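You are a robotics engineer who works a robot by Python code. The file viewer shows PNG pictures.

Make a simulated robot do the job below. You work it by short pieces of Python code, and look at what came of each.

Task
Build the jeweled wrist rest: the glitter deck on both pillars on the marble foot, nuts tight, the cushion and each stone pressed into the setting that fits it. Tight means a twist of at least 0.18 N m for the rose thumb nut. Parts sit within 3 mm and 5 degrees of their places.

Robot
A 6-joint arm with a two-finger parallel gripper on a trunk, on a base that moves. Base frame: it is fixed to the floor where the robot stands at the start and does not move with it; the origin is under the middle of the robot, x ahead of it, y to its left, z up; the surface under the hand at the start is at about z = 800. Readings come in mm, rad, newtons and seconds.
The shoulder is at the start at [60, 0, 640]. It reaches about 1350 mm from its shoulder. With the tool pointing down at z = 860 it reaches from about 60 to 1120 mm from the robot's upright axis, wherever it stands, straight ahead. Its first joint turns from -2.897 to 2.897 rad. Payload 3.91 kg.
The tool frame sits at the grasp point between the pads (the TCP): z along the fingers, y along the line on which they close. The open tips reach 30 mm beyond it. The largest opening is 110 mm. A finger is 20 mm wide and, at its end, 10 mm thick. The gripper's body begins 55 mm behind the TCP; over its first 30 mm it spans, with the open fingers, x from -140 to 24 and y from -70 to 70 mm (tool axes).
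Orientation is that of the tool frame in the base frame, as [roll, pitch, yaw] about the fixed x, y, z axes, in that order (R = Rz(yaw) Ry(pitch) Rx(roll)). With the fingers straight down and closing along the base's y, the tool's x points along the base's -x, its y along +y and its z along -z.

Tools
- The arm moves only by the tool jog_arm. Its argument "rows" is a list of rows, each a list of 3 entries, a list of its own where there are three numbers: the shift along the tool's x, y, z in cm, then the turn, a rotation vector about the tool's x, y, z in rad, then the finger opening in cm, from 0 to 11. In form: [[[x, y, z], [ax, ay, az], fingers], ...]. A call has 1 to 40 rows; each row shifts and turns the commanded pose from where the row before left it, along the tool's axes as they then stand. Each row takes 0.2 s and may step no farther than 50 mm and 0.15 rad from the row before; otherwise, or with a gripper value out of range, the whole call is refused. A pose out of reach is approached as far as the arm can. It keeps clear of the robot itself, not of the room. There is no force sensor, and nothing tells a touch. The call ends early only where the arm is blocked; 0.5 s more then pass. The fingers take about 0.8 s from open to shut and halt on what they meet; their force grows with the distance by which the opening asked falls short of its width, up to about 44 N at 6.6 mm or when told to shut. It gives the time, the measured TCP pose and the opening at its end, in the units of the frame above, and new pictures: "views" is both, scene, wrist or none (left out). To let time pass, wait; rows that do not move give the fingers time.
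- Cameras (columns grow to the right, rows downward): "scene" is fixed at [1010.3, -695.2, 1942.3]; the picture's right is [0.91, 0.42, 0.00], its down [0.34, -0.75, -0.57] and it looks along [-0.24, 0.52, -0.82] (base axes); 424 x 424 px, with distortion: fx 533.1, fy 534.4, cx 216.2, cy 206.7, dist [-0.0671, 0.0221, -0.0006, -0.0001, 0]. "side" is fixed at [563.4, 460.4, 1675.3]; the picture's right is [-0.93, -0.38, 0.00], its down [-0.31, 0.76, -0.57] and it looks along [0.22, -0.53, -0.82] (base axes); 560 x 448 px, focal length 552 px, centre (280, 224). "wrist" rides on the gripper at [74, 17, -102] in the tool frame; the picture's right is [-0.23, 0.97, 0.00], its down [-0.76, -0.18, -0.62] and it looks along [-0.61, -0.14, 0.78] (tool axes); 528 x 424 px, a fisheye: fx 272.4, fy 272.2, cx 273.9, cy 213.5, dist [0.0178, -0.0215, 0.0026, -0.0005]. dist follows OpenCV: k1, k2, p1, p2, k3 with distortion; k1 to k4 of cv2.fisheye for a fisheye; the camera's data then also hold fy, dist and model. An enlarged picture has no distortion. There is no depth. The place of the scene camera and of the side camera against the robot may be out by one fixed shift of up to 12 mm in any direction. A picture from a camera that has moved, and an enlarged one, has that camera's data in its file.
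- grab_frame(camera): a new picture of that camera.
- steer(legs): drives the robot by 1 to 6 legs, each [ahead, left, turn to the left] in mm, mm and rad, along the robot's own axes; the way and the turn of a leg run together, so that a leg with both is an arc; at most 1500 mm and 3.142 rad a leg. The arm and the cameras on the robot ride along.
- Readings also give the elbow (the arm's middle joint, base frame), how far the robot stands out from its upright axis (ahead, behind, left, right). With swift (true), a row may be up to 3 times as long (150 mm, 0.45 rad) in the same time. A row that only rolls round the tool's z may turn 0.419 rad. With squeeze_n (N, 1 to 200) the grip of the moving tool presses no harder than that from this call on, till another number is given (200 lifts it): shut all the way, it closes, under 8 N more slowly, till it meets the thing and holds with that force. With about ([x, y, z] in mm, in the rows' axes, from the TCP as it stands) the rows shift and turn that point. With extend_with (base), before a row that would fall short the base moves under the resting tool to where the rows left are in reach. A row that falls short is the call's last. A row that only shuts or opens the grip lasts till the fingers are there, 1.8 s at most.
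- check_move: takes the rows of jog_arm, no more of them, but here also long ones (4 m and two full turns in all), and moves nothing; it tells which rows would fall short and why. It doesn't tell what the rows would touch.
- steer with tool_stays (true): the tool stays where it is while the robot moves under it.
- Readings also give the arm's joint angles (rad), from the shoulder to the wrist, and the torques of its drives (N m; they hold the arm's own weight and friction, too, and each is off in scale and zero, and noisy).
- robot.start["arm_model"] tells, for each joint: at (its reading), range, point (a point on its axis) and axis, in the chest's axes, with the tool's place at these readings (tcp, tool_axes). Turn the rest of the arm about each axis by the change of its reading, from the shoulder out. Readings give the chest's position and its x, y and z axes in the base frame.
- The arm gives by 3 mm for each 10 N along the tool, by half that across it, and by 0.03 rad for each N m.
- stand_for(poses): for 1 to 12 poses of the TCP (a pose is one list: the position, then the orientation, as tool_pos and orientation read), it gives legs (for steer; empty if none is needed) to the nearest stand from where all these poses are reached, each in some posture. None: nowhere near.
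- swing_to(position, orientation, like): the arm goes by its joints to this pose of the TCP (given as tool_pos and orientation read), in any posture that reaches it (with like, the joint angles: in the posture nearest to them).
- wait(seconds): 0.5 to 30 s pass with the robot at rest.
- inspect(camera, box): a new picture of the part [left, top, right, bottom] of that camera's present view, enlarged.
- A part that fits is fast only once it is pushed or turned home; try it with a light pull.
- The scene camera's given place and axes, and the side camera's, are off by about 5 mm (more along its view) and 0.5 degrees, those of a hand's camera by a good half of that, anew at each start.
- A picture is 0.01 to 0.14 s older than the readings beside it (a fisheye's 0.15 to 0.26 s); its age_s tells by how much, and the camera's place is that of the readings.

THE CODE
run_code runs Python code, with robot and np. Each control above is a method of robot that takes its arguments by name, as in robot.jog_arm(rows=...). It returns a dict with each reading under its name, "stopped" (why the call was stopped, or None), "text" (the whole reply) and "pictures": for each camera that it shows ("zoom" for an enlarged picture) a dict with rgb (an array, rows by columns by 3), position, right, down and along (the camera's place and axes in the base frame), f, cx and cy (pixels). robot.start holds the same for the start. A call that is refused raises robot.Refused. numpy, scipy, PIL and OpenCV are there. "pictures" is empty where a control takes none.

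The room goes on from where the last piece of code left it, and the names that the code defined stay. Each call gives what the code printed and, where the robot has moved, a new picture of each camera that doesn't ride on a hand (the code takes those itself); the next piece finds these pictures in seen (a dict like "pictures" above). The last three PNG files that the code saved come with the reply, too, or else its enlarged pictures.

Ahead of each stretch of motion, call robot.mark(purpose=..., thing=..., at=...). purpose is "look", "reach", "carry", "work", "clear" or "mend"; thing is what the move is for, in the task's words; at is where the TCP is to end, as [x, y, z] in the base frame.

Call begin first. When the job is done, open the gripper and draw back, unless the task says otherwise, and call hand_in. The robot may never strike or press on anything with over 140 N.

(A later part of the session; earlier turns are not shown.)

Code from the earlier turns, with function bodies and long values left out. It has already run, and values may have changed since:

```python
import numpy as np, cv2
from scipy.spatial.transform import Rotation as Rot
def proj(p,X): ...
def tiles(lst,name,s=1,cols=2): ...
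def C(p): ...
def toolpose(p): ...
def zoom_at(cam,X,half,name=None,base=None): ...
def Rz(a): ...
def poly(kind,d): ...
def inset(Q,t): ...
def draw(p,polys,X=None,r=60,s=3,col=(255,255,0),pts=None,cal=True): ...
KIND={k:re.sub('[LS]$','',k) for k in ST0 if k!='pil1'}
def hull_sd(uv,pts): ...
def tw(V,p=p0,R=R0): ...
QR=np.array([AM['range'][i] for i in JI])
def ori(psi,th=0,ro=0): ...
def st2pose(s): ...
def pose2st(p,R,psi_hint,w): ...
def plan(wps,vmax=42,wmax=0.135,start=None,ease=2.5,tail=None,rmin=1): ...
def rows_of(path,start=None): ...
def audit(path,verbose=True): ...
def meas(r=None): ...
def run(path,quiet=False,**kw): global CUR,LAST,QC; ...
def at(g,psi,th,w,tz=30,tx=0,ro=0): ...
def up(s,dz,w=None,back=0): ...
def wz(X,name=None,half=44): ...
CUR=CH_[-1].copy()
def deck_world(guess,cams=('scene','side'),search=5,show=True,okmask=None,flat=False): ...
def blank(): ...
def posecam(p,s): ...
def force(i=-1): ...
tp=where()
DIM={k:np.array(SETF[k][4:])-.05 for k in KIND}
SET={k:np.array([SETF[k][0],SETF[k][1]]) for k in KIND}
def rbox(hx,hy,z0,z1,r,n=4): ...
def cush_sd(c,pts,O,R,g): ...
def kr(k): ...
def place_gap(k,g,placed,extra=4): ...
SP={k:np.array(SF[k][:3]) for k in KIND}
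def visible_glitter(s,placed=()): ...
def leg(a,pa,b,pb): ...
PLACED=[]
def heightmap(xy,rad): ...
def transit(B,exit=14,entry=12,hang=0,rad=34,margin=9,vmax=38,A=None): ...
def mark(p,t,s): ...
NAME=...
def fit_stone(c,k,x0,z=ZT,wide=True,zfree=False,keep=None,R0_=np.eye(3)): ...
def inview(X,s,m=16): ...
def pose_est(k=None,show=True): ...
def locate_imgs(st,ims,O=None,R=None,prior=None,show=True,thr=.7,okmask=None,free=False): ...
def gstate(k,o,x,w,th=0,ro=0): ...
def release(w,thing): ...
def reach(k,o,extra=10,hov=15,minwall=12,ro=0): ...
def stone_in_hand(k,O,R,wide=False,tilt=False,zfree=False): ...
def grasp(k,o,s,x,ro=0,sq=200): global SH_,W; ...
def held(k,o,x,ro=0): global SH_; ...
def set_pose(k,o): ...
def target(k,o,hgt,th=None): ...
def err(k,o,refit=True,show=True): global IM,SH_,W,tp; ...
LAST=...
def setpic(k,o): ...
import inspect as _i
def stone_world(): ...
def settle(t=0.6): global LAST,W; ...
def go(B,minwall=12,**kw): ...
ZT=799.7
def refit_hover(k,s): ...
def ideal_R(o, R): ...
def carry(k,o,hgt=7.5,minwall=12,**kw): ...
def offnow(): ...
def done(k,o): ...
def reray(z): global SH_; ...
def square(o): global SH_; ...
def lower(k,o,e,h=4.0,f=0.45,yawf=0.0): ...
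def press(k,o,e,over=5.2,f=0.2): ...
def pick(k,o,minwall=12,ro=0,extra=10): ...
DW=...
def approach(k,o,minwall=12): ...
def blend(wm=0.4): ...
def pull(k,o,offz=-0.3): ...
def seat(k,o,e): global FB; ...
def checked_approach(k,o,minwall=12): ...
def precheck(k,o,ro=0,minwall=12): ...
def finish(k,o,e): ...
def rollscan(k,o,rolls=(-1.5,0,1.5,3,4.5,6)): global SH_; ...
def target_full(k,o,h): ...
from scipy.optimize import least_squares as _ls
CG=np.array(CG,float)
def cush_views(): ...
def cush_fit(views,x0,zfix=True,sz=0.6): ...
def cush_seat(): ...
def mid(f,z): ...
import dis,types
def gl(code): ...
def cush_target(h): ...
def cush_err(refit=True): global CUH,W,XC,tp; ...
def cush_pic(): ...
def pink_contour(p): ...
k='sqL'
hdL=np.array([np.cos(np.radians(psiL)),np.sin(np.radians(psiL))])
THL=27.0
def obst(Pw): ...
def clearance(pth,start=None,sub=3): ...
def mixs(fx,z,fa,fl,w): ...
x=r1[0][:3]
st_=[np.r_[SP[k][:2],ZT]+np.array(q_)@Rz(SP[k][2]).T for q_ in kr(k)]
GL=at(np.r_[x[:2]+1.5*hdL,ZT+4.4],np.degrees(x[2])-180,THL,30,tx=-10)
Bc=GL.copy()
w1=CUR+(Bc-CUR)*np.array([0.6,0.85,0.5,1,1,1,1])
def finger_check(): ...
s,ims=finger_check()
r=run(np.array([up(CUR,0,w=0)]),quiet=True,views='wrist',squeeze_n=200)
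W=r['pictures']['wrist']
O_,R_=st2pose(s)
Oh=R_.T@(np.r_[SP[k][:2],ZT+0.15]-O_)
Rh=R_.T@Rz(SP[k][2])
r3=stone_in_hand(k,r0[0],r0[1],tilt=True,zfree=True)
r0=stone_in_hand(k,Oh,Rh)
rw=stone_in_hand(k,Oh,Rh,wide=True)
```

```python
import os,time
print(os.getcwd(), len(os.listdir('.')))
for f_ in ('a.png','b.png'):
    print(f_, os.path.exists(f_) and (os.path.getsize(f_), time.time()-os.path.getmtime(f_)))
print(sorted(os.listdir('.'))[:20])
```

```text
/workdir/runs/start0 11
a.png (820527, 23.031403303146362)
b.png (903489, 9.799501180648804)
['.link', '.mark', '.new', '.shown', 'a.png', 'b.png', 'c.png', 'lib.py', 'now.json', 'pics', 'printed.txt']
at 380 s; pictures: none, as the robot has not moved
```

View /workdir/runs/start0/b.png

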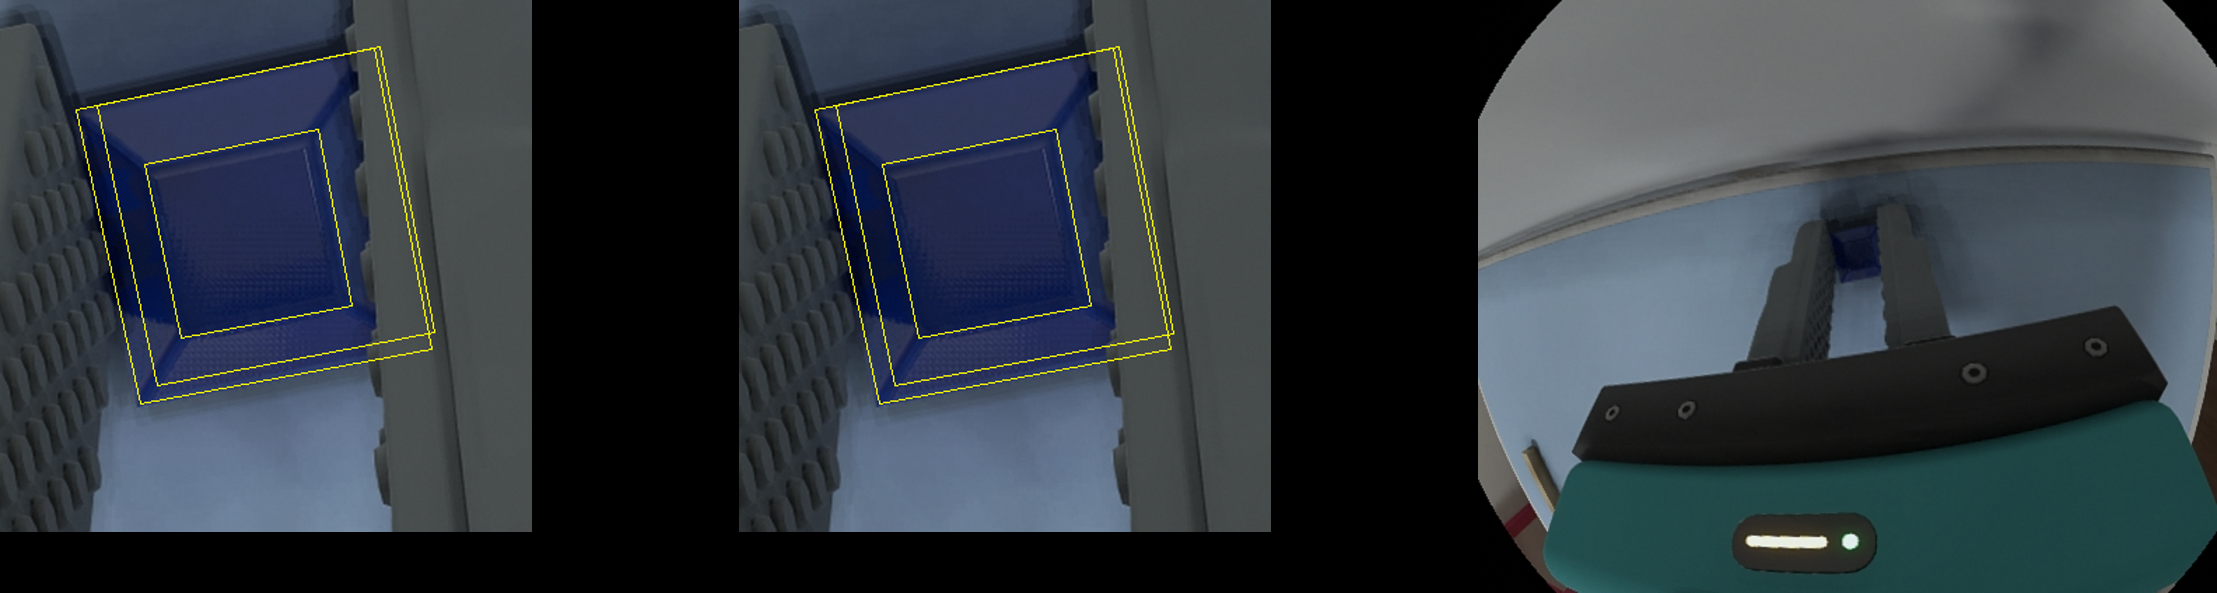

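```python
SH_=(np.array([-10.55,0.05,34.56]),ori(0,THL,0).T@Rz(np.pi)); print(np.degrees(Rot.from_matrix(SH_[1].T@Rh).as_rotvec()))
o={'g':(90.0,2*DIM[k][0],np.zeros(2)),'g2':(90.0,2*DIM[k][0],np.zeros(2)),'m':180,'psi2':9.65,'th':THL}
DWn=deck_world(DW); print('deck shift',DWn[0]-DW[0])
if np.abs(DWn[0]-DW[0]).max()<3: DW=(np.r_[DWn[0][:2],DW[0][2]],Rz(np.arctan2(DWn[1][1,0],DWn[1][0,0])-np.arctan2(DW[1][1,0],DW[1][0,0]))@DW[1])
def tfull(h):
    Os,Rs=set_pose(k,o); Rt=Rs@SH_[1].T
    return np.array(pose2st(Os+[0,0,h]-Rt@SH_[0],Rt,10,0))
print(tfull(8),target(k,o,8), place_gap(k,o['g2'],PLACED))
T=tfull(8.5)-np.array([-1.3,1.0,1.6,0.2,0,0.05,0]); A=CUR.copy()
def st7(x_,y_,z_,ps): return np.array([x_,y_,z_,ps,THL,-0.05,0])
wps=[st7(A[0]-6,A[1]-1.5,A[2]+18,A[3]+0.5),st7(1000,-70,895,-145),st7(930,-76,928,-95),st7(850,-72,936,-38),st7(T[0]+22,T[1]-2,T[2]+24,T[3]-7),st7(T[0]+0.5,T[1],T[2]+12,T[3]-0.2),T]
pth=plan(wps,vmax=38); print(len(pth))
print(np.round(clearance(pth),1)); audit(pth); blank()
```

```text
[0.08 0.01 0.69]
deck world: n [267, 331] med 0.032 O [699.1    1.26 862.69] normal(deg) [-0.01 -0.  ] yaw 9.90
deck shift [-0.52  0.04 -0.02]
[765.17 -60.3  906.3    9.9   26.99  -0.     0.  ] [765.17 -60.3  906.3    9.9   27.     0.     0.  ] 4.4422412430878495
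26
[[1047.5  -60.9  843.8 -165.8   27.    -0.1    0.    26.2    8.1   12.5    2.7]
 [1035.5  -63.6  864.2 -162.8   27.    -0.     0.    39.7   21.6   18.2    2.6]
 [1019.5  -66.8  880.1 -155.3   27.    -0.     0.    58.6   40.5   31.3    2.5]
 [1004.9  -69.3  891.7 -147.7   27.    -0.     0.    73.    55.    44.2    2.3]
 [ 991.5  -71.   900.5 -140.    27.    -0.     0.    83.7   65.6   55.8    2.2]
 [ 980.   -72.4  907.6 -132.4   27.    -0.     0.    91.9   73.9   66.5    2. ]
 [ 969.5  -73.6  913.5 -124.7   27.    -0.     0.    98.6   80.6   76.6    1.9]
 [ 959.4  -74.6  918.5 -117.1   27.    -0.     0.   104.2   86.2   86.6    1.8]
 [ 949.4  -75.4  922.7 -109.5   27.    -0.     0.   109.    90.9   97.1    1.6]
 [ 939.3  -75.8  925.9 -101.8   27.    -0.     0.   112.8   94.8  107.8    1.5]
 [ 928.8  -76.   928.2  -94.2   27.    -0.     0.   115.7   97.7  114.7    1.4]
 [ 918.2  -75.9  929.9  -86.5   27.    -0.     0.   117.8   99.8  122.1    1.3]
 [ 907.6  -75.6  931.5  -78.9   27.    -0.     0.   119.5  101.5  130.     1.2]
 [ 897.   -75.1  932.8  -71.3   27.    -0.     0.   121.   102.9  128.1    1.1]
 [ 886.4  -74.5  934.   -63.6   27.    -0.     0.   122.3  104.2  125.9    0.9]
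 [ 875.7  -73.9  934.9  -56.    27.    -0.     0.   123.4  105.3  115.3    0.8]
 [ 864.9  -73.1  935.6  -48.3   27.    -0.     0.   124.2  106.2  106.6    0.7]
 [ 853.9  -72.3  936.   -40.7   27.    -0.     0.   124.8  106.8  100.4    0.6]
 [ 842.9  -71.3  935.9  -33.1   27.    -0.     0.   125.   106.9   96.7    0.5]
 [ 832.5  -70.   935.4  -25.4   27.    -0.     0.   124.5  106.4   95.2    0.3]
 [ 822.1  -68.4  934.5  -17.8   27.    -0.     0.   123.6  105.6   95.3    0.2]
 [ 811.3  -66.6  933.2  -10.1   27.    -0.     0.   122.3   32.3   97.9    0.1]
 [ 799.1  -64.7  931.3   -2.5   27.    -0.     0.   115.    24.3  104.4   -0. ]
 [ 782.1  -62.7  927.4    5.    27.    -0.     0.   105.9   20.4  116.6   -0.2]
 [ 766.8  -61.3  915.6    9.6   27.    -0.1    0.    88.9    8.6  134.2   -0.2]
 [ 766.5  -61.3  905.2    9.7   27.    -0.1    0.    78.5   -1.8  145.5   -0.2]]
rows 26 min wall 13 body-z 31 tip-z 12.8 joint margin 0.11 q end [ 0.06  0.37  1.44 -0.1   1.79 -0.23]
at 380 s; pictures: a.png
```

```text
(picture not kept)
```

```python
print(QR)
pp_=np.vstack([pth,[T+np.array([0,0,-14,0,0,0,0])]])
print(robot.check_move(rows=rows_of(pp_))['text'][:600])
```

```text
[[-2.86  2.86]
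 [-1.47  2.06]
 [ 0.03  2.57]
 [-2.86  2.86]
 [-2.01  2.01]
 [-3.    3.  ]]
every row is in reach
at 380 s; pictures: scene, side
```

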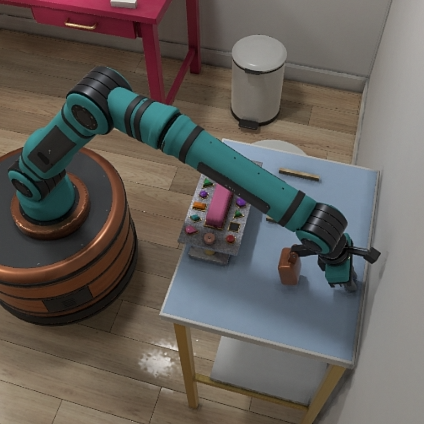

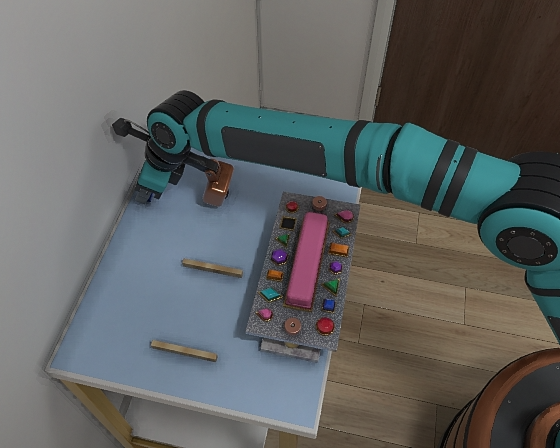

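```python
mark('carry',NAME[k],tfull(0.4))
r=run(pth,quiet=True); print(r['stopped'], r['grip_width']); settle()
SH0=(SH_[0].copy(),SH_[1].copy())
e=err(k,o,refit=False)
r0=stone_in_hand(k,*SH_); r3=stone_in_hand(k,*SH_,tilt=True,zfree=False); print(r0[0],r0[2],r0[3]); print(r3[0],r3[2],r3[3])
tiles([setpic(k,o),W['rgb']],'a.png',1.3,2)
```

```text
None 19.3
err [-0.18  1.35  9.38] yaw 0.0 off [-1.48  2.27  2.48  0.27] F [-1.41  0.04 -0.64] inhand d [0. 0.] 0.0 sc 0.0 [447, 0.01]
[-10.82   0.07  34.42] [-0.31 -0.02  0.    0.    0.  ] 1.0487699651354316
[-10.93   0.07  34.37] [-0.43 -0.02  0.01  0.   -0.01] 1.0805787389798676
at 387 s; pictures: scene, side, a.png
```

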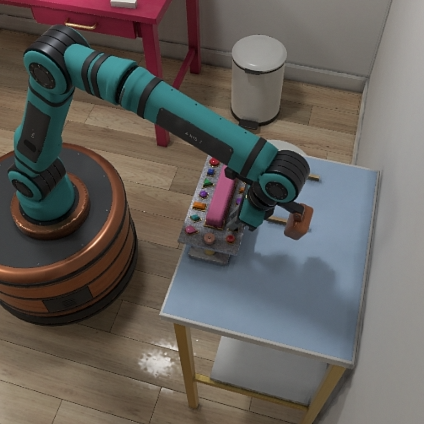

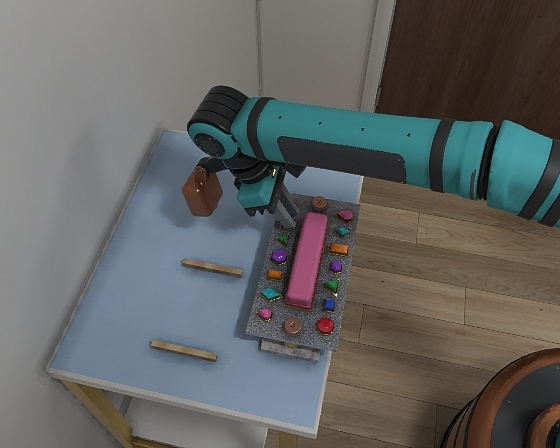

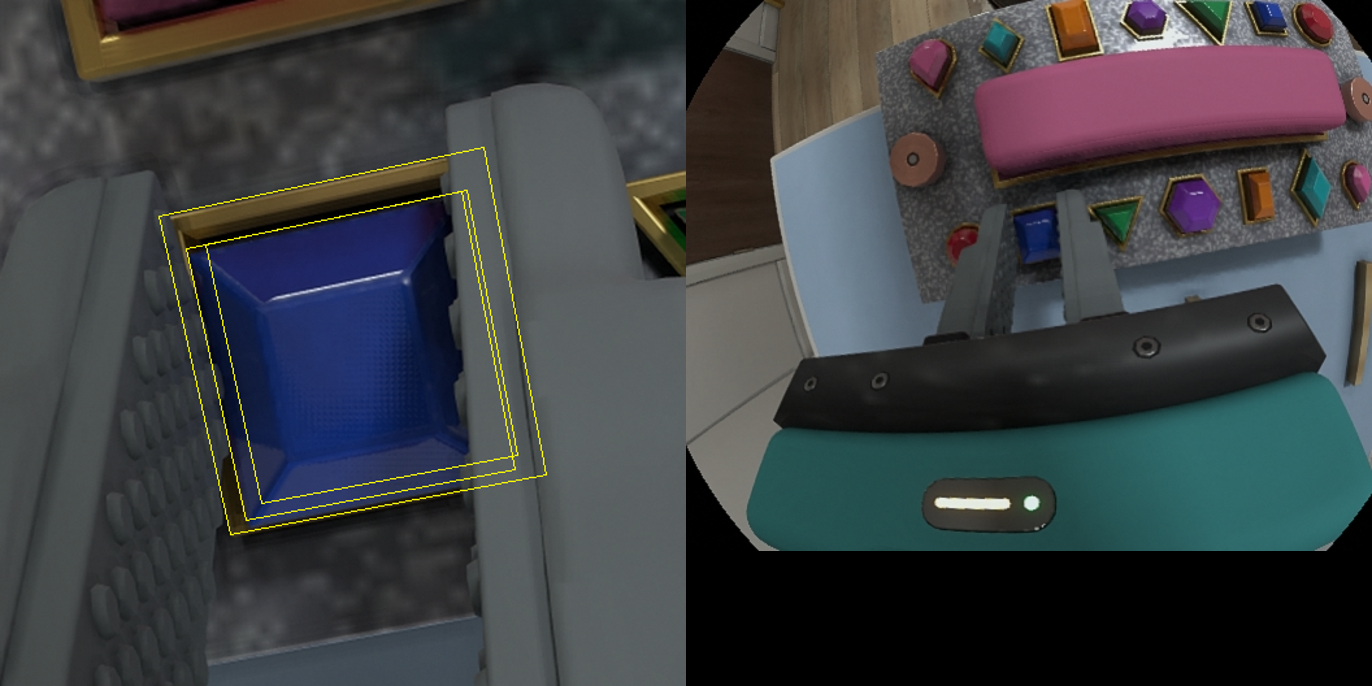

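```python
SH_=(r0[0],SH_[1])
e=err(k,o,refit=False)
OFFM=np.array([-1.4,1.4,2.0])
dv=(offnow()-OFFM)*0.35; d=-(e[:3]-dv)+[0,0,3.6]
A=CUR.copy(); p1=A.copy(); p1[:2]+=d[:2]*0.9; p1[2]+=0.45*d[2]; p2=A.copy(); p2[:3]+=d
run(np.array([p1,p2]),quiet=True)
e=err(k,o,refit=False)
tiles([setpic(k,o)],'a.png',1.3,1)
```

```text
err [0.12 1.41 9.38] yaw 0.0 off [-1.48  2.27  2.48  0.27] F [-1.41  0.04 -0.64] inhand d [0. 0.] 0.0 sc 0.0 [443, 0.01]
err [ 0.38 -0.88  4.85] yaw 0.0 off [-1.06  1.09  3.55  0.26] F [-1.06 -0.31 -0.35] inhand d [0. 0.] 0.0 sc 0.0 [376, 0.01]
at 388 s; pictures: scene, side, a.png
```

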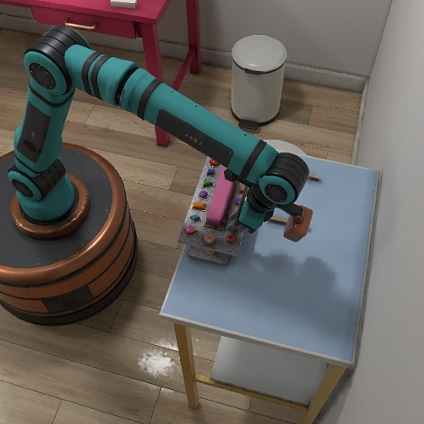

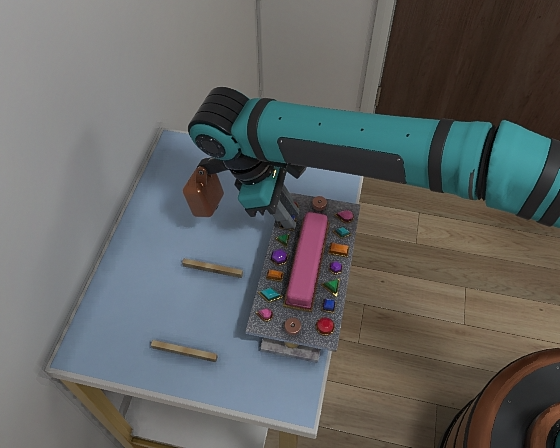

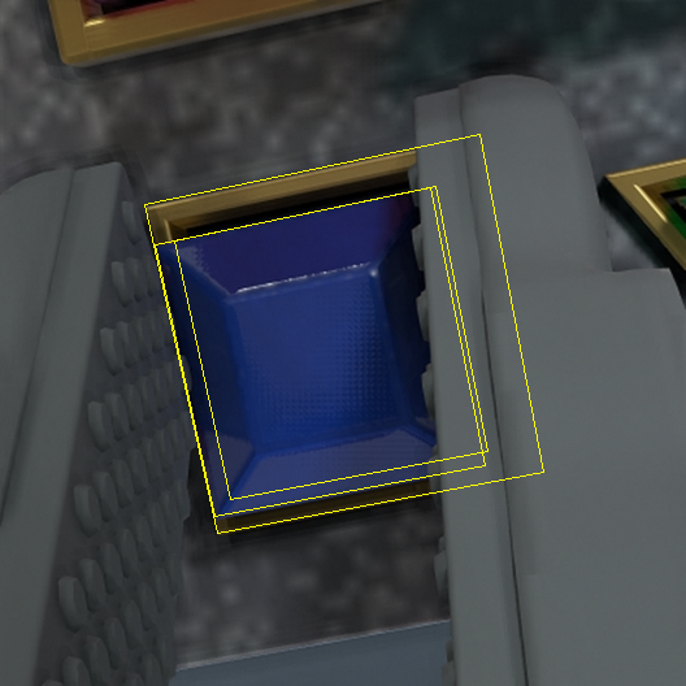

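```python
A=CUR.copy(); p1=A.copy(); p1[:2]+=[-0.3,0.75]; p1[2]-=1.2; p2=p1.copy(); p2[2]=A[2]-3.6
run(np.array([p1,p2]),quiet=True)
e=err(k,o,refit=False); r0=stone_in_hand(k,*SH_); print(r0[2],r0[3])
tiles([setpic(k,o)],'a.png',1.3,1)
```

```text
err [-0.55 -0.26  1.46] yaw 0.0 off [-1.68  0.96  3.77  0.27] F [-3.64  0.99  0.96] inhand d [0. 0.] 0.0 sc 0.0 [351, 0.01]
[-0.03  0.11  0.01  0.    0.  ] 0.843868578376431
at 388 s; pictures: scene, side, a.png
```

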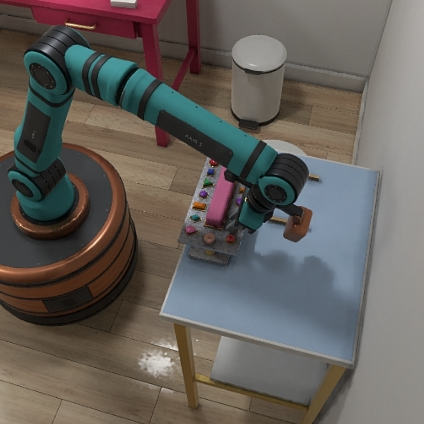

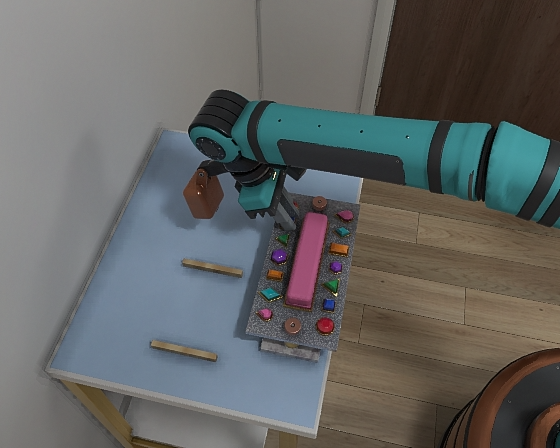

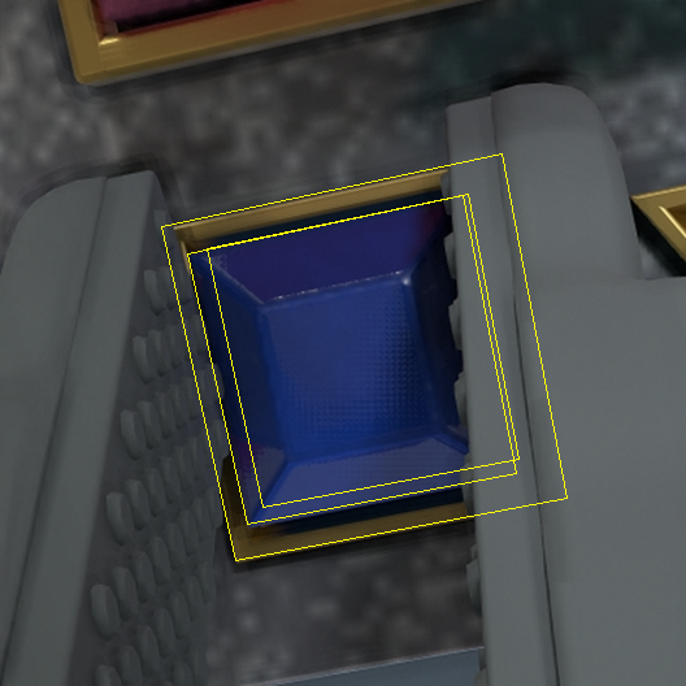

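```python
mark('work',NAME[k],tfull(0.4))
FB=np.array([-1.3,0,-0.5])
A=CUR.copy(); p1=A.copy(); p1[:2]+=[0.3,0.2]; p1[2]-=3.0; p2=p1.copy(); p2[0]-=0.2; p2[2]=A[2]-5.6
run(np.array([p1,p2]),quiet=True)
e=err(k,o,refit=False); r0=stone_in_hand(k,*SH_); print(r0[2],r0[3]); ims=[setpic(k,o)]
if e[2]<1.0:
    e0=e.copy(); dz=offnow()[2]+0.3; F=force()-FB; print('F',F)
    A=CUR.copy(); Pp=[]
    for f_,g_ in ((0.55,0.8),(0.85,1),(1.0,1)):
        p=A.copy(); p[1]+=np.clip(0.1*F[1],-0.5,0.5)*g_; p[2]+=dz*f_; Pp.append(p)
    run(np.array(Pp),quiet=True)
    e=err(k,o,refit=False); r0=stone_in_hand(k,*SH_); print('moved',e-e0,'dF',force()-FB,r0[2]); ims.append(setpic(k,o))
tiles(ims,'a.png',1.2,2)
```

```text
err [-0.02 -0.    0.57] yaw -0.0 off [-1.24  1.04  8.48  0.25] F [-1.66  1.4  13.37] inhand d [0. 0.] 0.0 sc 0.0 [339, 0.01]
[-0.02  0.11  0.01  0.    0.  ] 0.9055703417681351
F [-0.36  1.4  13.87]
err [-0.01 -0.01  0.58] yaw -0.0 off [-1.13  0.85 -0.31  0.28] F [-5.92  5.86 -3.09] inhand d [0. 0.] 0.0 sc 0.0 [346, 0.01]
moved [ 0.   -0.01  0.01 -0.02] dF [-4.62  5.86 -2.59] [-0.03  0.09  0.01  0.    0.  ]
at 390 s; pictures: scene, side, a.png
```

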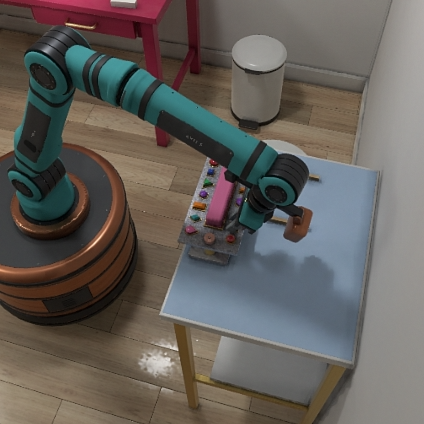

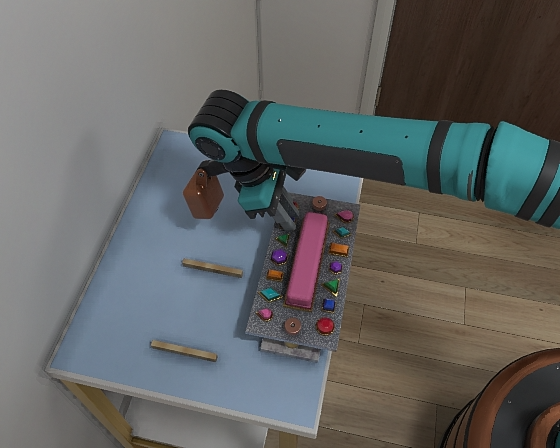

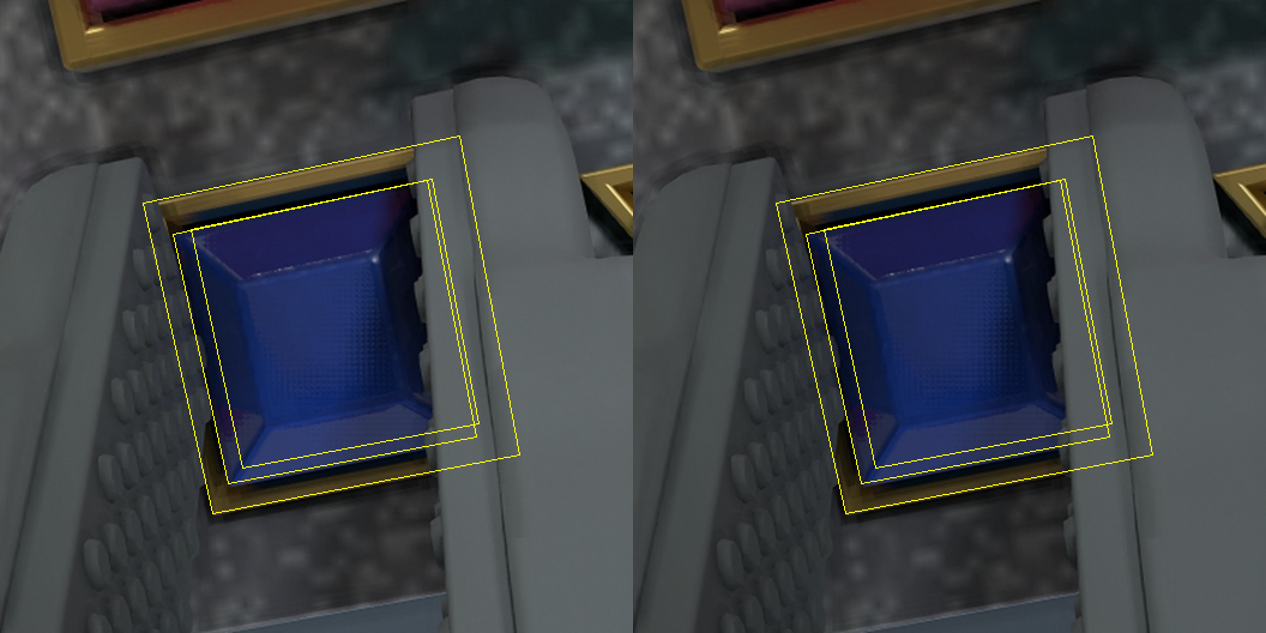

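```python
def stone_check(c,kk,Od,Rd):
    X=Od+Rd@np.r_[SET[kk][:2],0.4]; yaw=np.arctan2(Rd[1,0],Rd[0,0])
    r=fit_stone(c,kk,np.array([X[0],X[1],yaw]),z=X[2],wide=False)
    d=np.r_[r[0][:2]-X[:2],0]@Rd
    ray=(X+[0,0,8]-np.array(c['position'])); ray=ray@Rd; sl=ray[:2]/-ray[2]   # apparent shift per mm of height
    return d[:2],sl,np.degrees(r[0][2]-yaw),r[1],r[0]
ims=[]
for kk in PLACED:
    X=DW[0]+DW[1]@np.r_[SET[kk][:2],6]
    try:
        c=posecam(wz(X),tp); d,sl,dy,sc,xx=stone_check(c,kk,*DW)
        print('%-6s shift'%kk,np.round(d,2),'per mm',np.round(sl,2),'-> dz %.2f cross %.2f'%(d@sl/(sl@sl),np.cross(np.r_[sl,0],np.r_[d,0])[2]/np.linalg.norm(sl)),'yaw %.1f sc %.2f'%(dy,sc))
        Xn=DW[0]+DW[1]@np.r_[SET[kk][:2],0.4]
        ims.append(draw(c,[Xn+np.array(q_)@DW[1].T for q_ in kr(kk)[1:]],X=X,r=170,s=1,cal=False))
    except Exception as ex: print(kk,'--',ex)
tiles(ims,'a.png',1,5)
```

```text
recL   shift [0.64 0.03] per mm [-0.58  0.12] -> dz -1.04 cross -0.16 yaw -1.0 sc 1.16
hexS   shift [ 0.05 -0.03] per mm [-0.58  0.36] -> dz -0.08 cross -0.00 yaw 0.2 sc 1.38
rndS   shift [-0.03 -0.08] per mm [ 0.07 -0.36] -> dz 0.19 cross -0.04 yaw -0.8 sc 0.73
triL   shift [-0.04  0.15] per mm [-0.58  0.61] -> dz 0.16 cross -0.07 yaw 0.7 sc 1.87
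dropL  shift [0.12 0.06] per mm [-0.6  -0.36] -> dz -0.19 cross 0.01 yaw -0.8 sc 1.01
dropS  shift [0.21 1.09] per mm [0.05 1.09] -> dz 1.01 cross -0.15 yaw -0.2 sc 1.16
triS   shift [0.1  0.11] per mm [0.07 0.12] -> dz 1.01 cross -0.03 yaw 0.8 sc 1.84
hexL   shift [0.31 0.1 ] per mm [0.07 0.36] -> dz 0.42 cross -0.29 yaw -0.3 sc 1.45
recS   shift [-0.07 -0.04] per mm [0.07 0.61] -> dz -0.08 cross 0.06 yaw 0.1 sc 1.72
rndL   shift [-0.03 -0.13] per mm [-0.58  1.09] -> dz -0.08 cross 0.09 yaw 0.7 sc 1.45
rhoL   shift [-0.03  0.16] per mm [0.07 0.85] -> dz 0.18 cross 0.04 yaw 0.3 sc 1.49
rhoS   shift [0.1  0.07] per mm [-0.58 -0.12] -> dz -0.19 cross -0.04 yaw 1.5 sc 1.21
sqS    shift [-0.16  0.55] per mm [-0.58  0.85] -> dz 0.53 cross -0.17 yaw -0.2 sc 1.93
at 390 s; pictures: a.png
```

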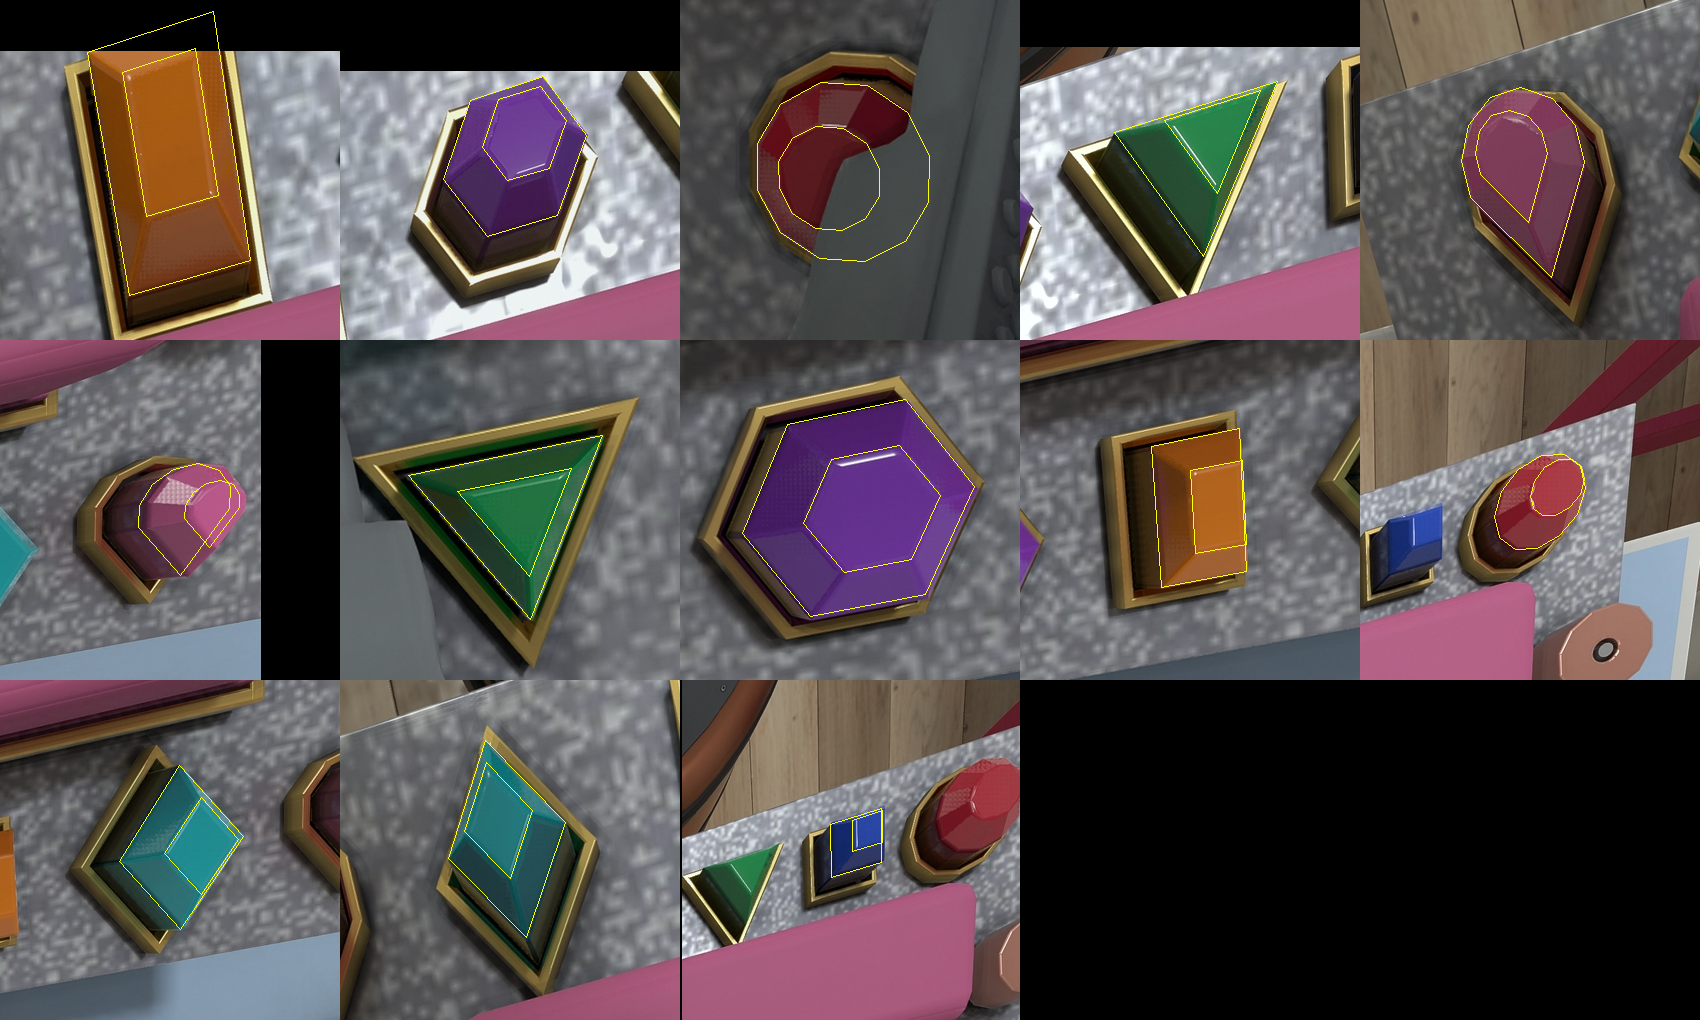

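```python
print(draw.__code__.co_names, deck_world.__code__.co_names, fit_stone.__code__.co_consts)
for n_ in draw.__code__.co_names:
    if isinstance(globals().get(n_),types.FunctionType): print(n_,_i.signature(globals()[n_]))
ims=[]
for kk in ('dropS','dropL','sqS','rhoL'):
    X=DW[0]+DW[1]@np.r_[SET[kk][:2],6]
    c=posecam(wz(X,half=30),tp)
    pg=poly(KIND[kk],DIM[kk]); Xn=DW[0]+DW[1]@np.r_[SET[kk][:2],0.4]
    bz=DW[0]+np.c_[inset(pg,-2.9)+SET[kk][:2],np.full(len(pg),3)]@DW[1].T
    ims.append(draw(c,[Xn+np.array(q_)@DW[1].T for q_ in kr(kk)[1:]]+[bz],X=X,r=200,s=2,cal=False))
tiles(ims,'a.png',1,2)
```

```text
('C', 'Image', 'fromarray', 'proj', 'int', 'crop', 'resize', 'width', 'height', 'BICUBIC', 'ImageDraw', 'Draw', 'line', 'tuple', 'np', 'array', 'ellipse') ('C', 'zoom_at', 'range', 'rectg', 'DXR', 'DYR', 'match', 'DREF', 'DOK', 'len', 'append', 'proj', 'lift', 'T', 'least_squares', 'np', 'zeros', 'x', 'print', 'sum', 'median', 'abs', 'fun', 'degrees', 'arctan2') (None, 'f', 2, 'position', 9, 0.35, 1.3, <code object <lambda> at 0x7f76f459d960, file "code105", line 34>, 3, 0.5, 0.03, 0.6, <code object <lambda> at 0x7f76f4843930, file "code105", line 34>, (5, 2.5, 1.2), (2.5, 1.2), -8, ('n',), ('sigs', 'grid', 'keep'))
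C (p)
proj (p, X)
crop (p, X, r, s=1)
at 390 s; pictures: a.png
```

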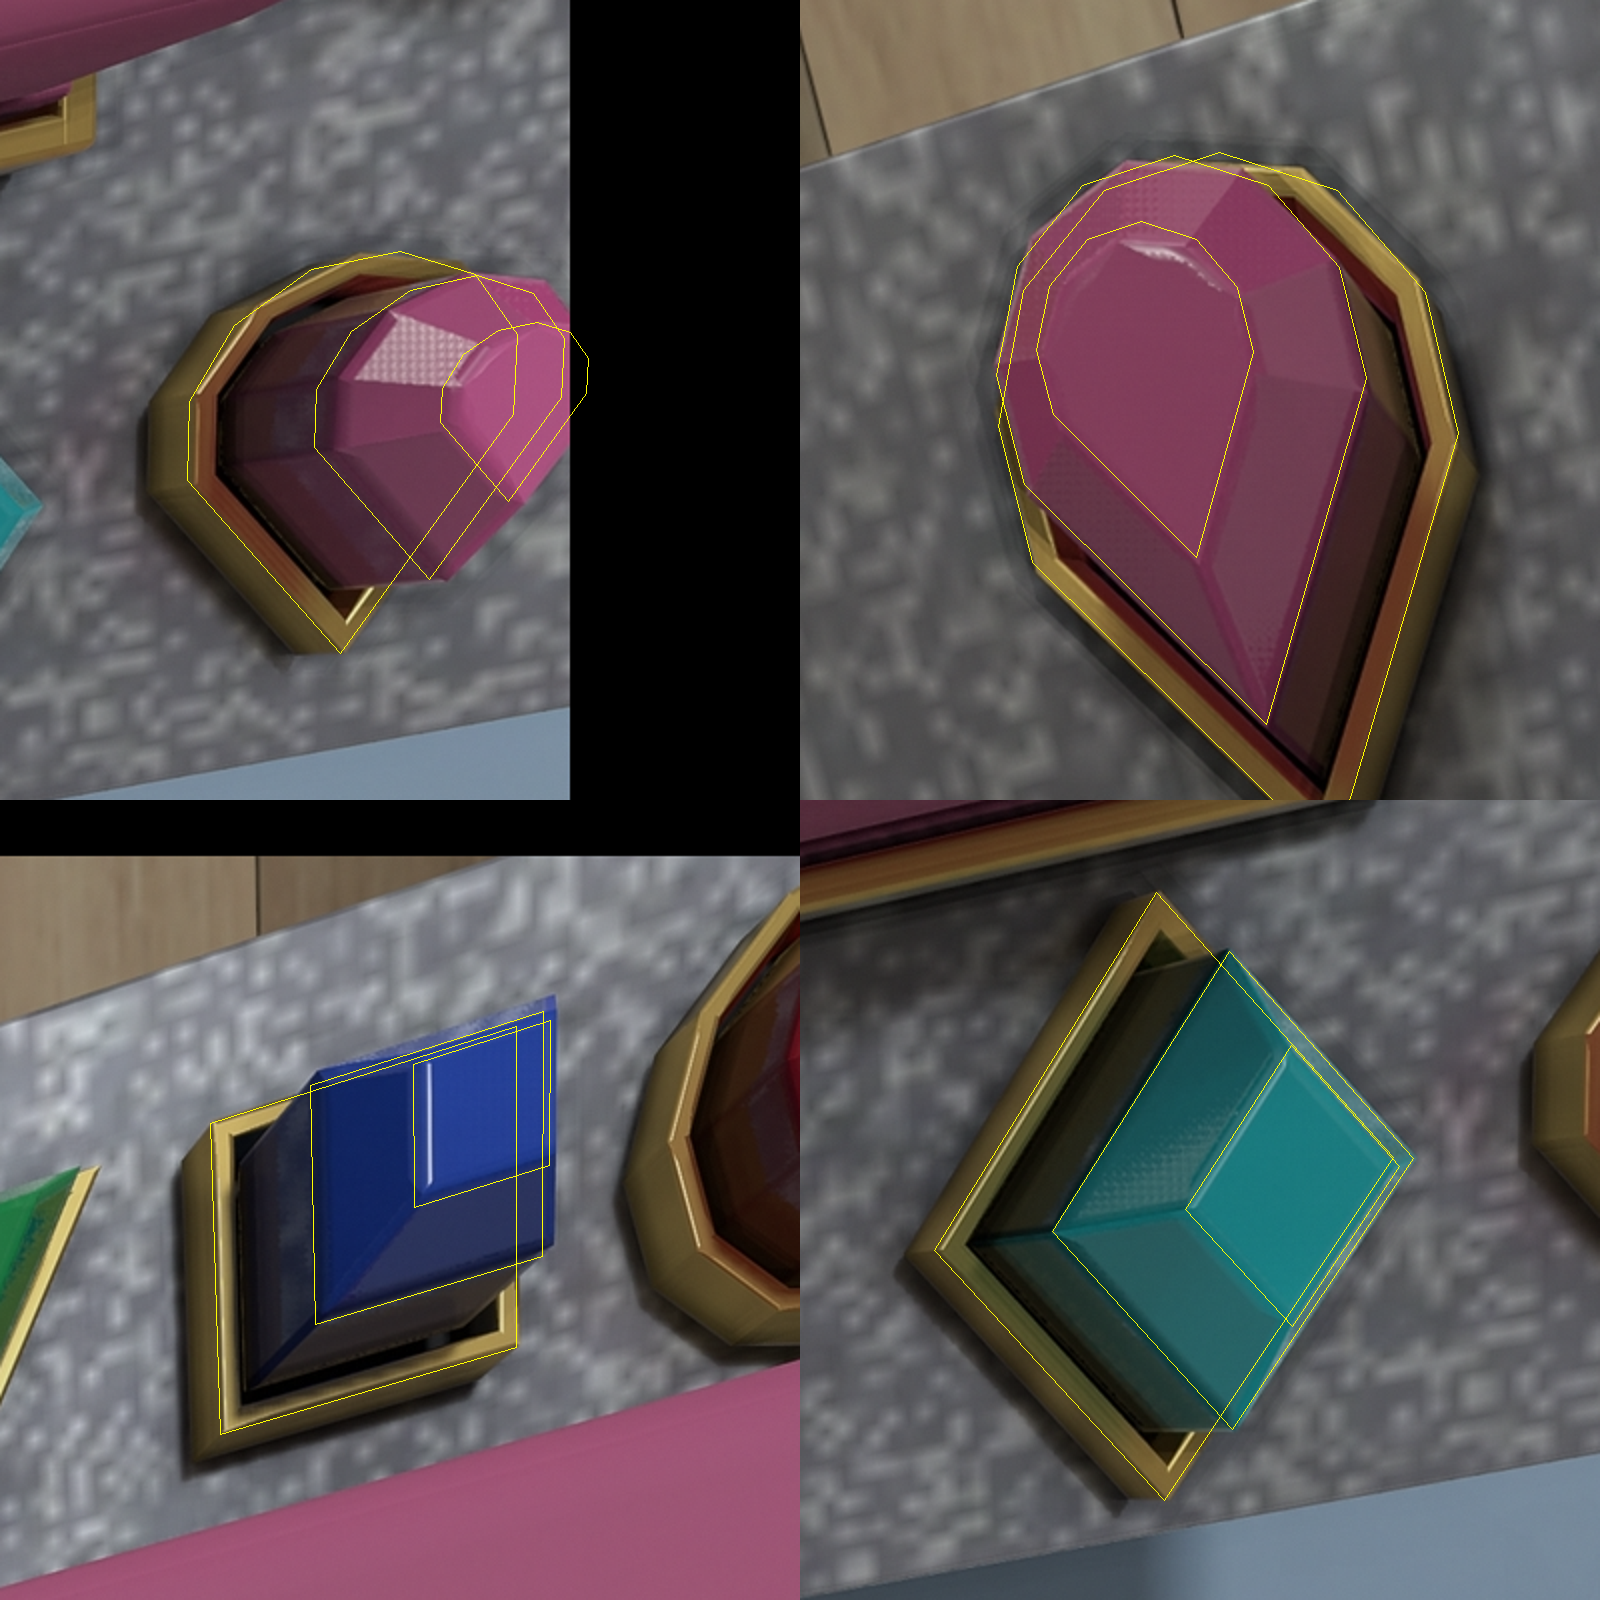

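```python
DWn=deck_world(DW)
def fixed_check(DWn,cams=('side','scene'),ks=None):
    out={}
    for cam in cams:
        for kk in (ks or PLACED):
            X=DWn[0]+DWn[1]@np.r_[SET[kk][:2],6]
            c=C(zoom_at(cam,X,35 if cam=='side' else 36))
            out[cam,kk]=stone_check(c,kk,*DWn)+(c,)
    return out
FX=fixed_check(DWn)
WR={}
for kk in PLACED:
    X=DW[0]+DW[1]@np.r_[SET[kk][:2],6]; WR[kk]=stone_check(posecam(wz(X),tp),kk,*DW)
for kk in PLACED:
    s_='%-6s'%kk
    for nm,r_ in (('side',FX['side',kk]),('scene',FX['scene',kk]),('wrist',WR[kk])):
        d,sl=r_[0],r_[1]; s_+=' | %s %5.2f %5.2f dz %5.2f sc %.1f'%(nm,d[0],d[1],d@sl/(sl@sl),r_[3])
    print(s_)
print(FX['side','dropS'][1],FX['scene','dropS'][1])
blank()
```

```text
deck world: n [299, 325] med 0.033 O [699.11   1.25 862.69] normal(deg) [-0.   -0.01] yaw 9.90
recL   | side -0.07  0.05 dz -0.07 sc 1.8 | scene  0.83  0.19 dz -0.12 sc 2.0 | wrist  0.64  0.02 dz -1.05 sc 1.2
hexS   | side -0.01  0.01 dz -0.02 sc 1.7 | scene -0.21  0.19 dz  0.34 sc 2.1 | wrist  0.04 -0.03 dz -0.07 sc 1.5
rndS   | side -1.18  1.11 dz -1.74 sc 0.5 | scene -0.11  0.10 dz  0.19 sc 1.2 | wrist -0.03 -0.08 dz  0.19 sc 0.7
triL   | side  0.00  0.09 dz -0.16 sc 1.6 | scene -0.42  0.22 dz  0.42 sc 2.0 | wrist -0.04  0.16 dz  0.17 sc 1.8
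dropL  | side  0.00 -0.11 dz  0.15 sc 1.0 | scene -0.05  0.12 dz  0.21 sc 1.3 | wrist  0.12  0.06 dz -0.19 sc 1.0
dropS  | side  0.27 -0.70 dz  1.54 sc 1.3 | scene  0.75  1.60 dz  1.79 sc 0.1 | wrist  0.20  1.09 dz  1.01 sc 1.1
triS   | side  0.04  0.15 dz -0.22 sc 1.5 | scene  0.30 -0.26 dz -0.46 sc 0.3 | wrist  0.09  0.11 dz  0.99 sc 1.8
hexL   | side  0.35 -1.15 dz  1.95 sc 1.5 | scene -0.90  0.59 dz  1.05 sc 1.3 | wrist  0.29  0.11 dz  0.42 sc 1.4
recS   | side -0.04  0.14 dz -0.26 sc 1.7 | scene -0.13  0.20 dz  0.30 sc 1.1 | wrist -0.07 -0.04 dz -0.08 sc 1.7
rndL   | side -0.12  0.16 dz -0.34 sc 1.2 | scene -0.17  0.27 dz  0.37 sc 0.9 | wrist -0.03 -0.13 dz -0.08 sc 1.4
rhoL   | side  0.06  0.20 dz -0.34 sc 1.4 | scene  0.07 -2.26 dz -2.87 sc 0.2 | wrist -0.03  0.16 dz  0.19 sc 1.5
rhoS   | side  0.00 -0.07 dz  0.10 sc 1.4 | scene -0.23  0.05 dz  0.18 sc 1.9 | wrist  0.11  0.07 dz -0.21 sc 1.2
sqS    | side -0.08 -1.20 dz  2.34 sc 1.6 | scene -0.32  0.59 dz  0.82 sc 2.1 | wrist -0.17  0.51 dz  0.51 sc 1.9
[ 0.13 -0.46] [-0.13  0.8 ]
at 390 s; pictures: a.png
```

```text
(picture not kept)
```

```python
def cush_world(DWn,extra=(),show=True):
    Os=DWn[0]+DWn[1]@np.array([0.2,0.07,0]); Rs=DWn[1]; data=[]
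    for cam in ('side','scene'):
        for yy in (-55,55):
            p=zoom_at(cam,Os+Rs@np.array([0,yy,18]),35 if cam=='side' else 36); data.append((C(p),p))
    data+=list(extra); D2=[]
    for c,p in data:
        pts=pink_contour(p); H,Wd=p['rgb'].shape[:2]
        pts=pts[(pts[:,0]>4)&(pts[:,0]<Wd-5)&(pts[:,1]>4)&(pts[:,1]<H-5)]
        D2.append((c,pts,np.linalg.norm(np.array(c['position'])-Os)/c['f']))
    def res(x): return np.concatenate([cush_sd(c,pts,Os+Rs@x[:3],Rs@Rz(x[3]),CG+np.array([0,0,0,x[4],x[4],x[4],0,0]))*mm for c,pts,mm in D2])/0.1
    x=np.array([0,0,0.8,0,0.])
    for fs in (8,3,1.5): x=_ls(res,x,loss='cauchy',f_scale=fs,x_scale=[1,1,1,0.01,1]).x
    r=res(x)*0.1; print('cushion in deck frame',x[:3],'yaw %.2f'%np.degrees(x[3]),'grow %.2f'%x[4],'inl %d/%d'%((np.abs(r)<0.35).sum(),len(r)))
    ims=[]
    for (c,pts,mm),(c_,p) in zip(D2,data):
        sd=cush_sd(c,pts,Os+Rs@x[:3],Rs@Rz(x[3]),CG+np.array([0,0,0,x[4],x[4],x[4],0,0]))*mm; im=p['rgb'].copy()
        for (u,v),d in zip(pts,sd): cv2.circle(im,(int(round(u)),int(round(v))),0,(0,255,0) if abs(d)<0.3 else ((255,255,0) if d>0 else (0,128,255)),-1)
        ims.append(im)
    return x,ims
xc_,ims=cush_world(DWn)
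ex=[]
for box in ([205,45,325,145],[300,25,430,130]):
    p=robot.inspect(camera='wrist',box=box)['pictures']['zoom']; ex.append((posecam(p,tp),p))
xc_,ims=cush_world(DWn,ex)
tiles(ims,'a.png',1.1,3)
```

```text
cushion in deck frame [-0.04  0.38  4.69] yaw -0.03 grow -0.51 inl 1145/1485
Traceback (most recent call last):
  File "code204", line 25, in <module>
    xc_,ims=cush_world(DWn,ex)
            ~~~~~~~~~~^^^^^^^^
  File "code204", line 13, in cush_world
    for fs in (8,3,1.5): x=_ls(res,x,loss='cauchy',f_scale=fs,x_scale=[1,1,1,0.01,1]).x
                           ~~~^^^^^^^^^^^^^^^^^^^^^^^^^^^^^^^^^^^^^^^^^^^^^^^^^^^^^^^
  File "code204", line 11, in res
    def res(x): return np.concatenate([cush_sd(c,pts,Os+Rs@x[:3],Rs@Rz(x[3]),CG+np.array([0,0,0,x[4],x[4],x[4],0,0]))*mm for c,pts,mm in D2])/0.1
                                       ~~~~~~~^^^^^^^^^^^^^^^^^^^^^^^^^^^^^^^^^^^^^^^^^^^^^^^^^^^^^^^^^^^^^^^^^^^^^^^
  File "code102", line 15, in cush_sd
    a=hull_sd(proj(c,box((-g[0],g[0]),(-g[1],g[1]),(0,g[2]))@R.T+O),pts); b=hull_sd(proj(c,rbox(g[3],g[4],g[2]-g[7],g[5],g[6])@R.T+O),pts); return np.minimum(a,b)
                     ~~~^^^^^^^^^^^^^^^^^^^^^^^^^^^^^^^^^^^^
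TypeError: 'list' object is not callable
at 390 s; pictures: 2319_zoom.png, 2320_zoom.png, 2321_zoom.png
```

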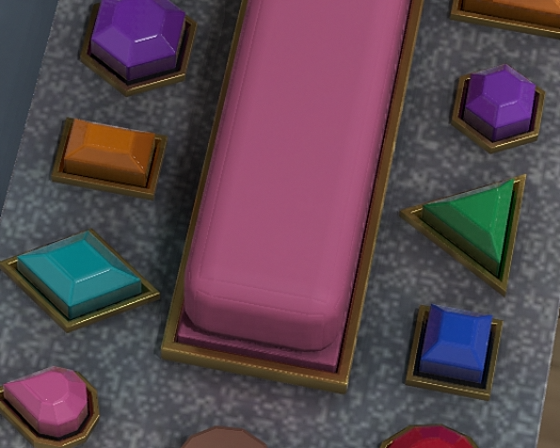

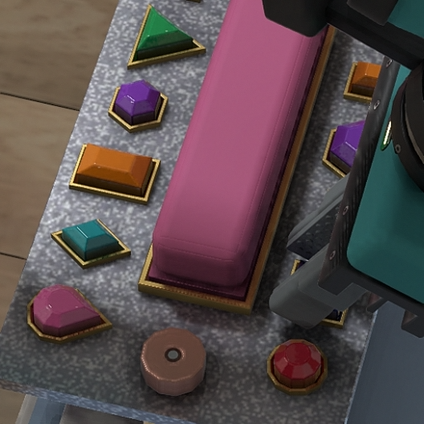

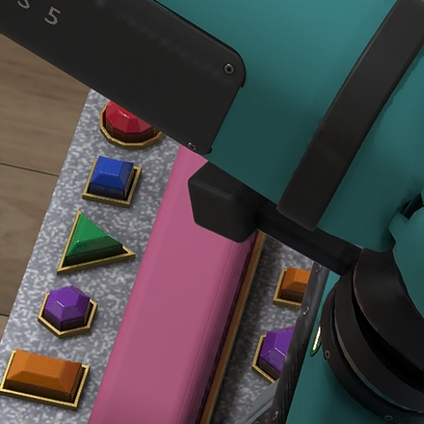

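```python
def box(xr,yr,zr): return np.array([[a_,b_,c_] for a_ in xr for b_ in yr for c_ in zr],float)
def cush_world(DWn,extra=(),cams=('side','scene')):
    Os=DWn[0]+DWn[1]@np.array([0.2,0.07,0]); Rs=DWn[1]; data=[]
    for cam in cams:
        for yy in (-55,55):
            p=zoom_at(cam,Os+Rs@np.array([0,yy,18]),35 if cam=='side' else 36); data.append((C(p),p))
    data+=list(extra); D2=[]; pad=rbox(CG[3],CG[4],CG[2]-CG[7],CG[5],CG[6]); pad=pad.copy()
    for c,p in data:
        pts=pink_contour(p); H,Wd=p['rgb'].shape[:2]
        pts=pts[(pts[:,0]>4)&(pts[:,0]<Wd-5)&(pts[:,1]>4)&(pts[:,1]<H-5)]
        mm=np.linalg.norm(np.array(c['position'])-Os)/c['f']
        sdp=hull_sd(proj(c,(pad+[0,0,1.0])@Rs.T+Os),pts)*mm; sdb=hull_sd(proj(c,box((-20,20),(-85,85),(0,9))@Rs.T+Os),pts)*mm
        sdu=hull_sd(proj(c,(pad+[0,0,2.0])@Rs.T+Os),pts)*mm
        keep=(np.abs(sdp)<1.5)&(sdb>1.5)&(sdu<sdp+0.05)
        D2.append((c,pts[keep],mm))
    def sds(x): return [hull_sd(proj(c,(pad@Rz(x[3]).T+x[:3])@Rs.T+Os),pts)*mm if len(pts) else np.zeros(0) for c,pts,mm in D2]
    x=np.array([0,0,0.8,0])
    for fs in (5,2,1.2): x=_ls(lambda x:np.concatenate(sds(x))/0.1,x,loss='cauchy',f_scale=fs,x_scale=[1,1,1,0.01]).x
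    print('cushion in deck frame',x[:3],'yaw %.2f'%np.degrees(x[3]),[ (len(r_),round(float(np.median(r_)),2)) for r_ in sds(x) if len(r_)])
    z1=_ls(lambda z:np.concatenate(sds(np.array([0,0,z[0],0])))/0.1,[0.8],loss='cauchy',f_scale=1.5).x; print('z alone',z1)
    ims=[]
    for (c,pts,mm),(c_,p),sd in zip(D2,data,sds(x)):
        im=p['rgb'].copy()
        for (u,v),d in zip(pts,sd): cv2.circle(im,(int(round(u)),int(round(v))),1,(0,255,0) if abs(d)<0.2 else ((255,255,0) if d>0 else (0,128,255)),-1)
        ims.append(im)
    return x,ims
xc_,ims=cush_world(DWn)
xc_,_=cush_world(DWn,ex,cams=())
xc_,ims=cush_world(DWn,ex)
tiles(ims,'a.png',1.1,3)
```

```text
cushion in deck frame [-0.11 -0.44  0.79] yaw 0.04 [(183, -0.03), (132, 0.01), (120, -0.02), (139, 0.02)]
z alone [1.25]
cushion in deck frame [-0.55 -0.37 -0.48] yaw -0.03 [(337, 0.0), (259, -0.01)]
z alone [0.81]
cushion in deck frame [-0.11 -0.13  0.56] yaw 0.00 [(182, 0.03), (133, 0.0), (120, 0.01), (140, 0.06), (337, 0.01), (259, -0.04)]
z alone [0.83]
at 390 s; pictures: a.png
```

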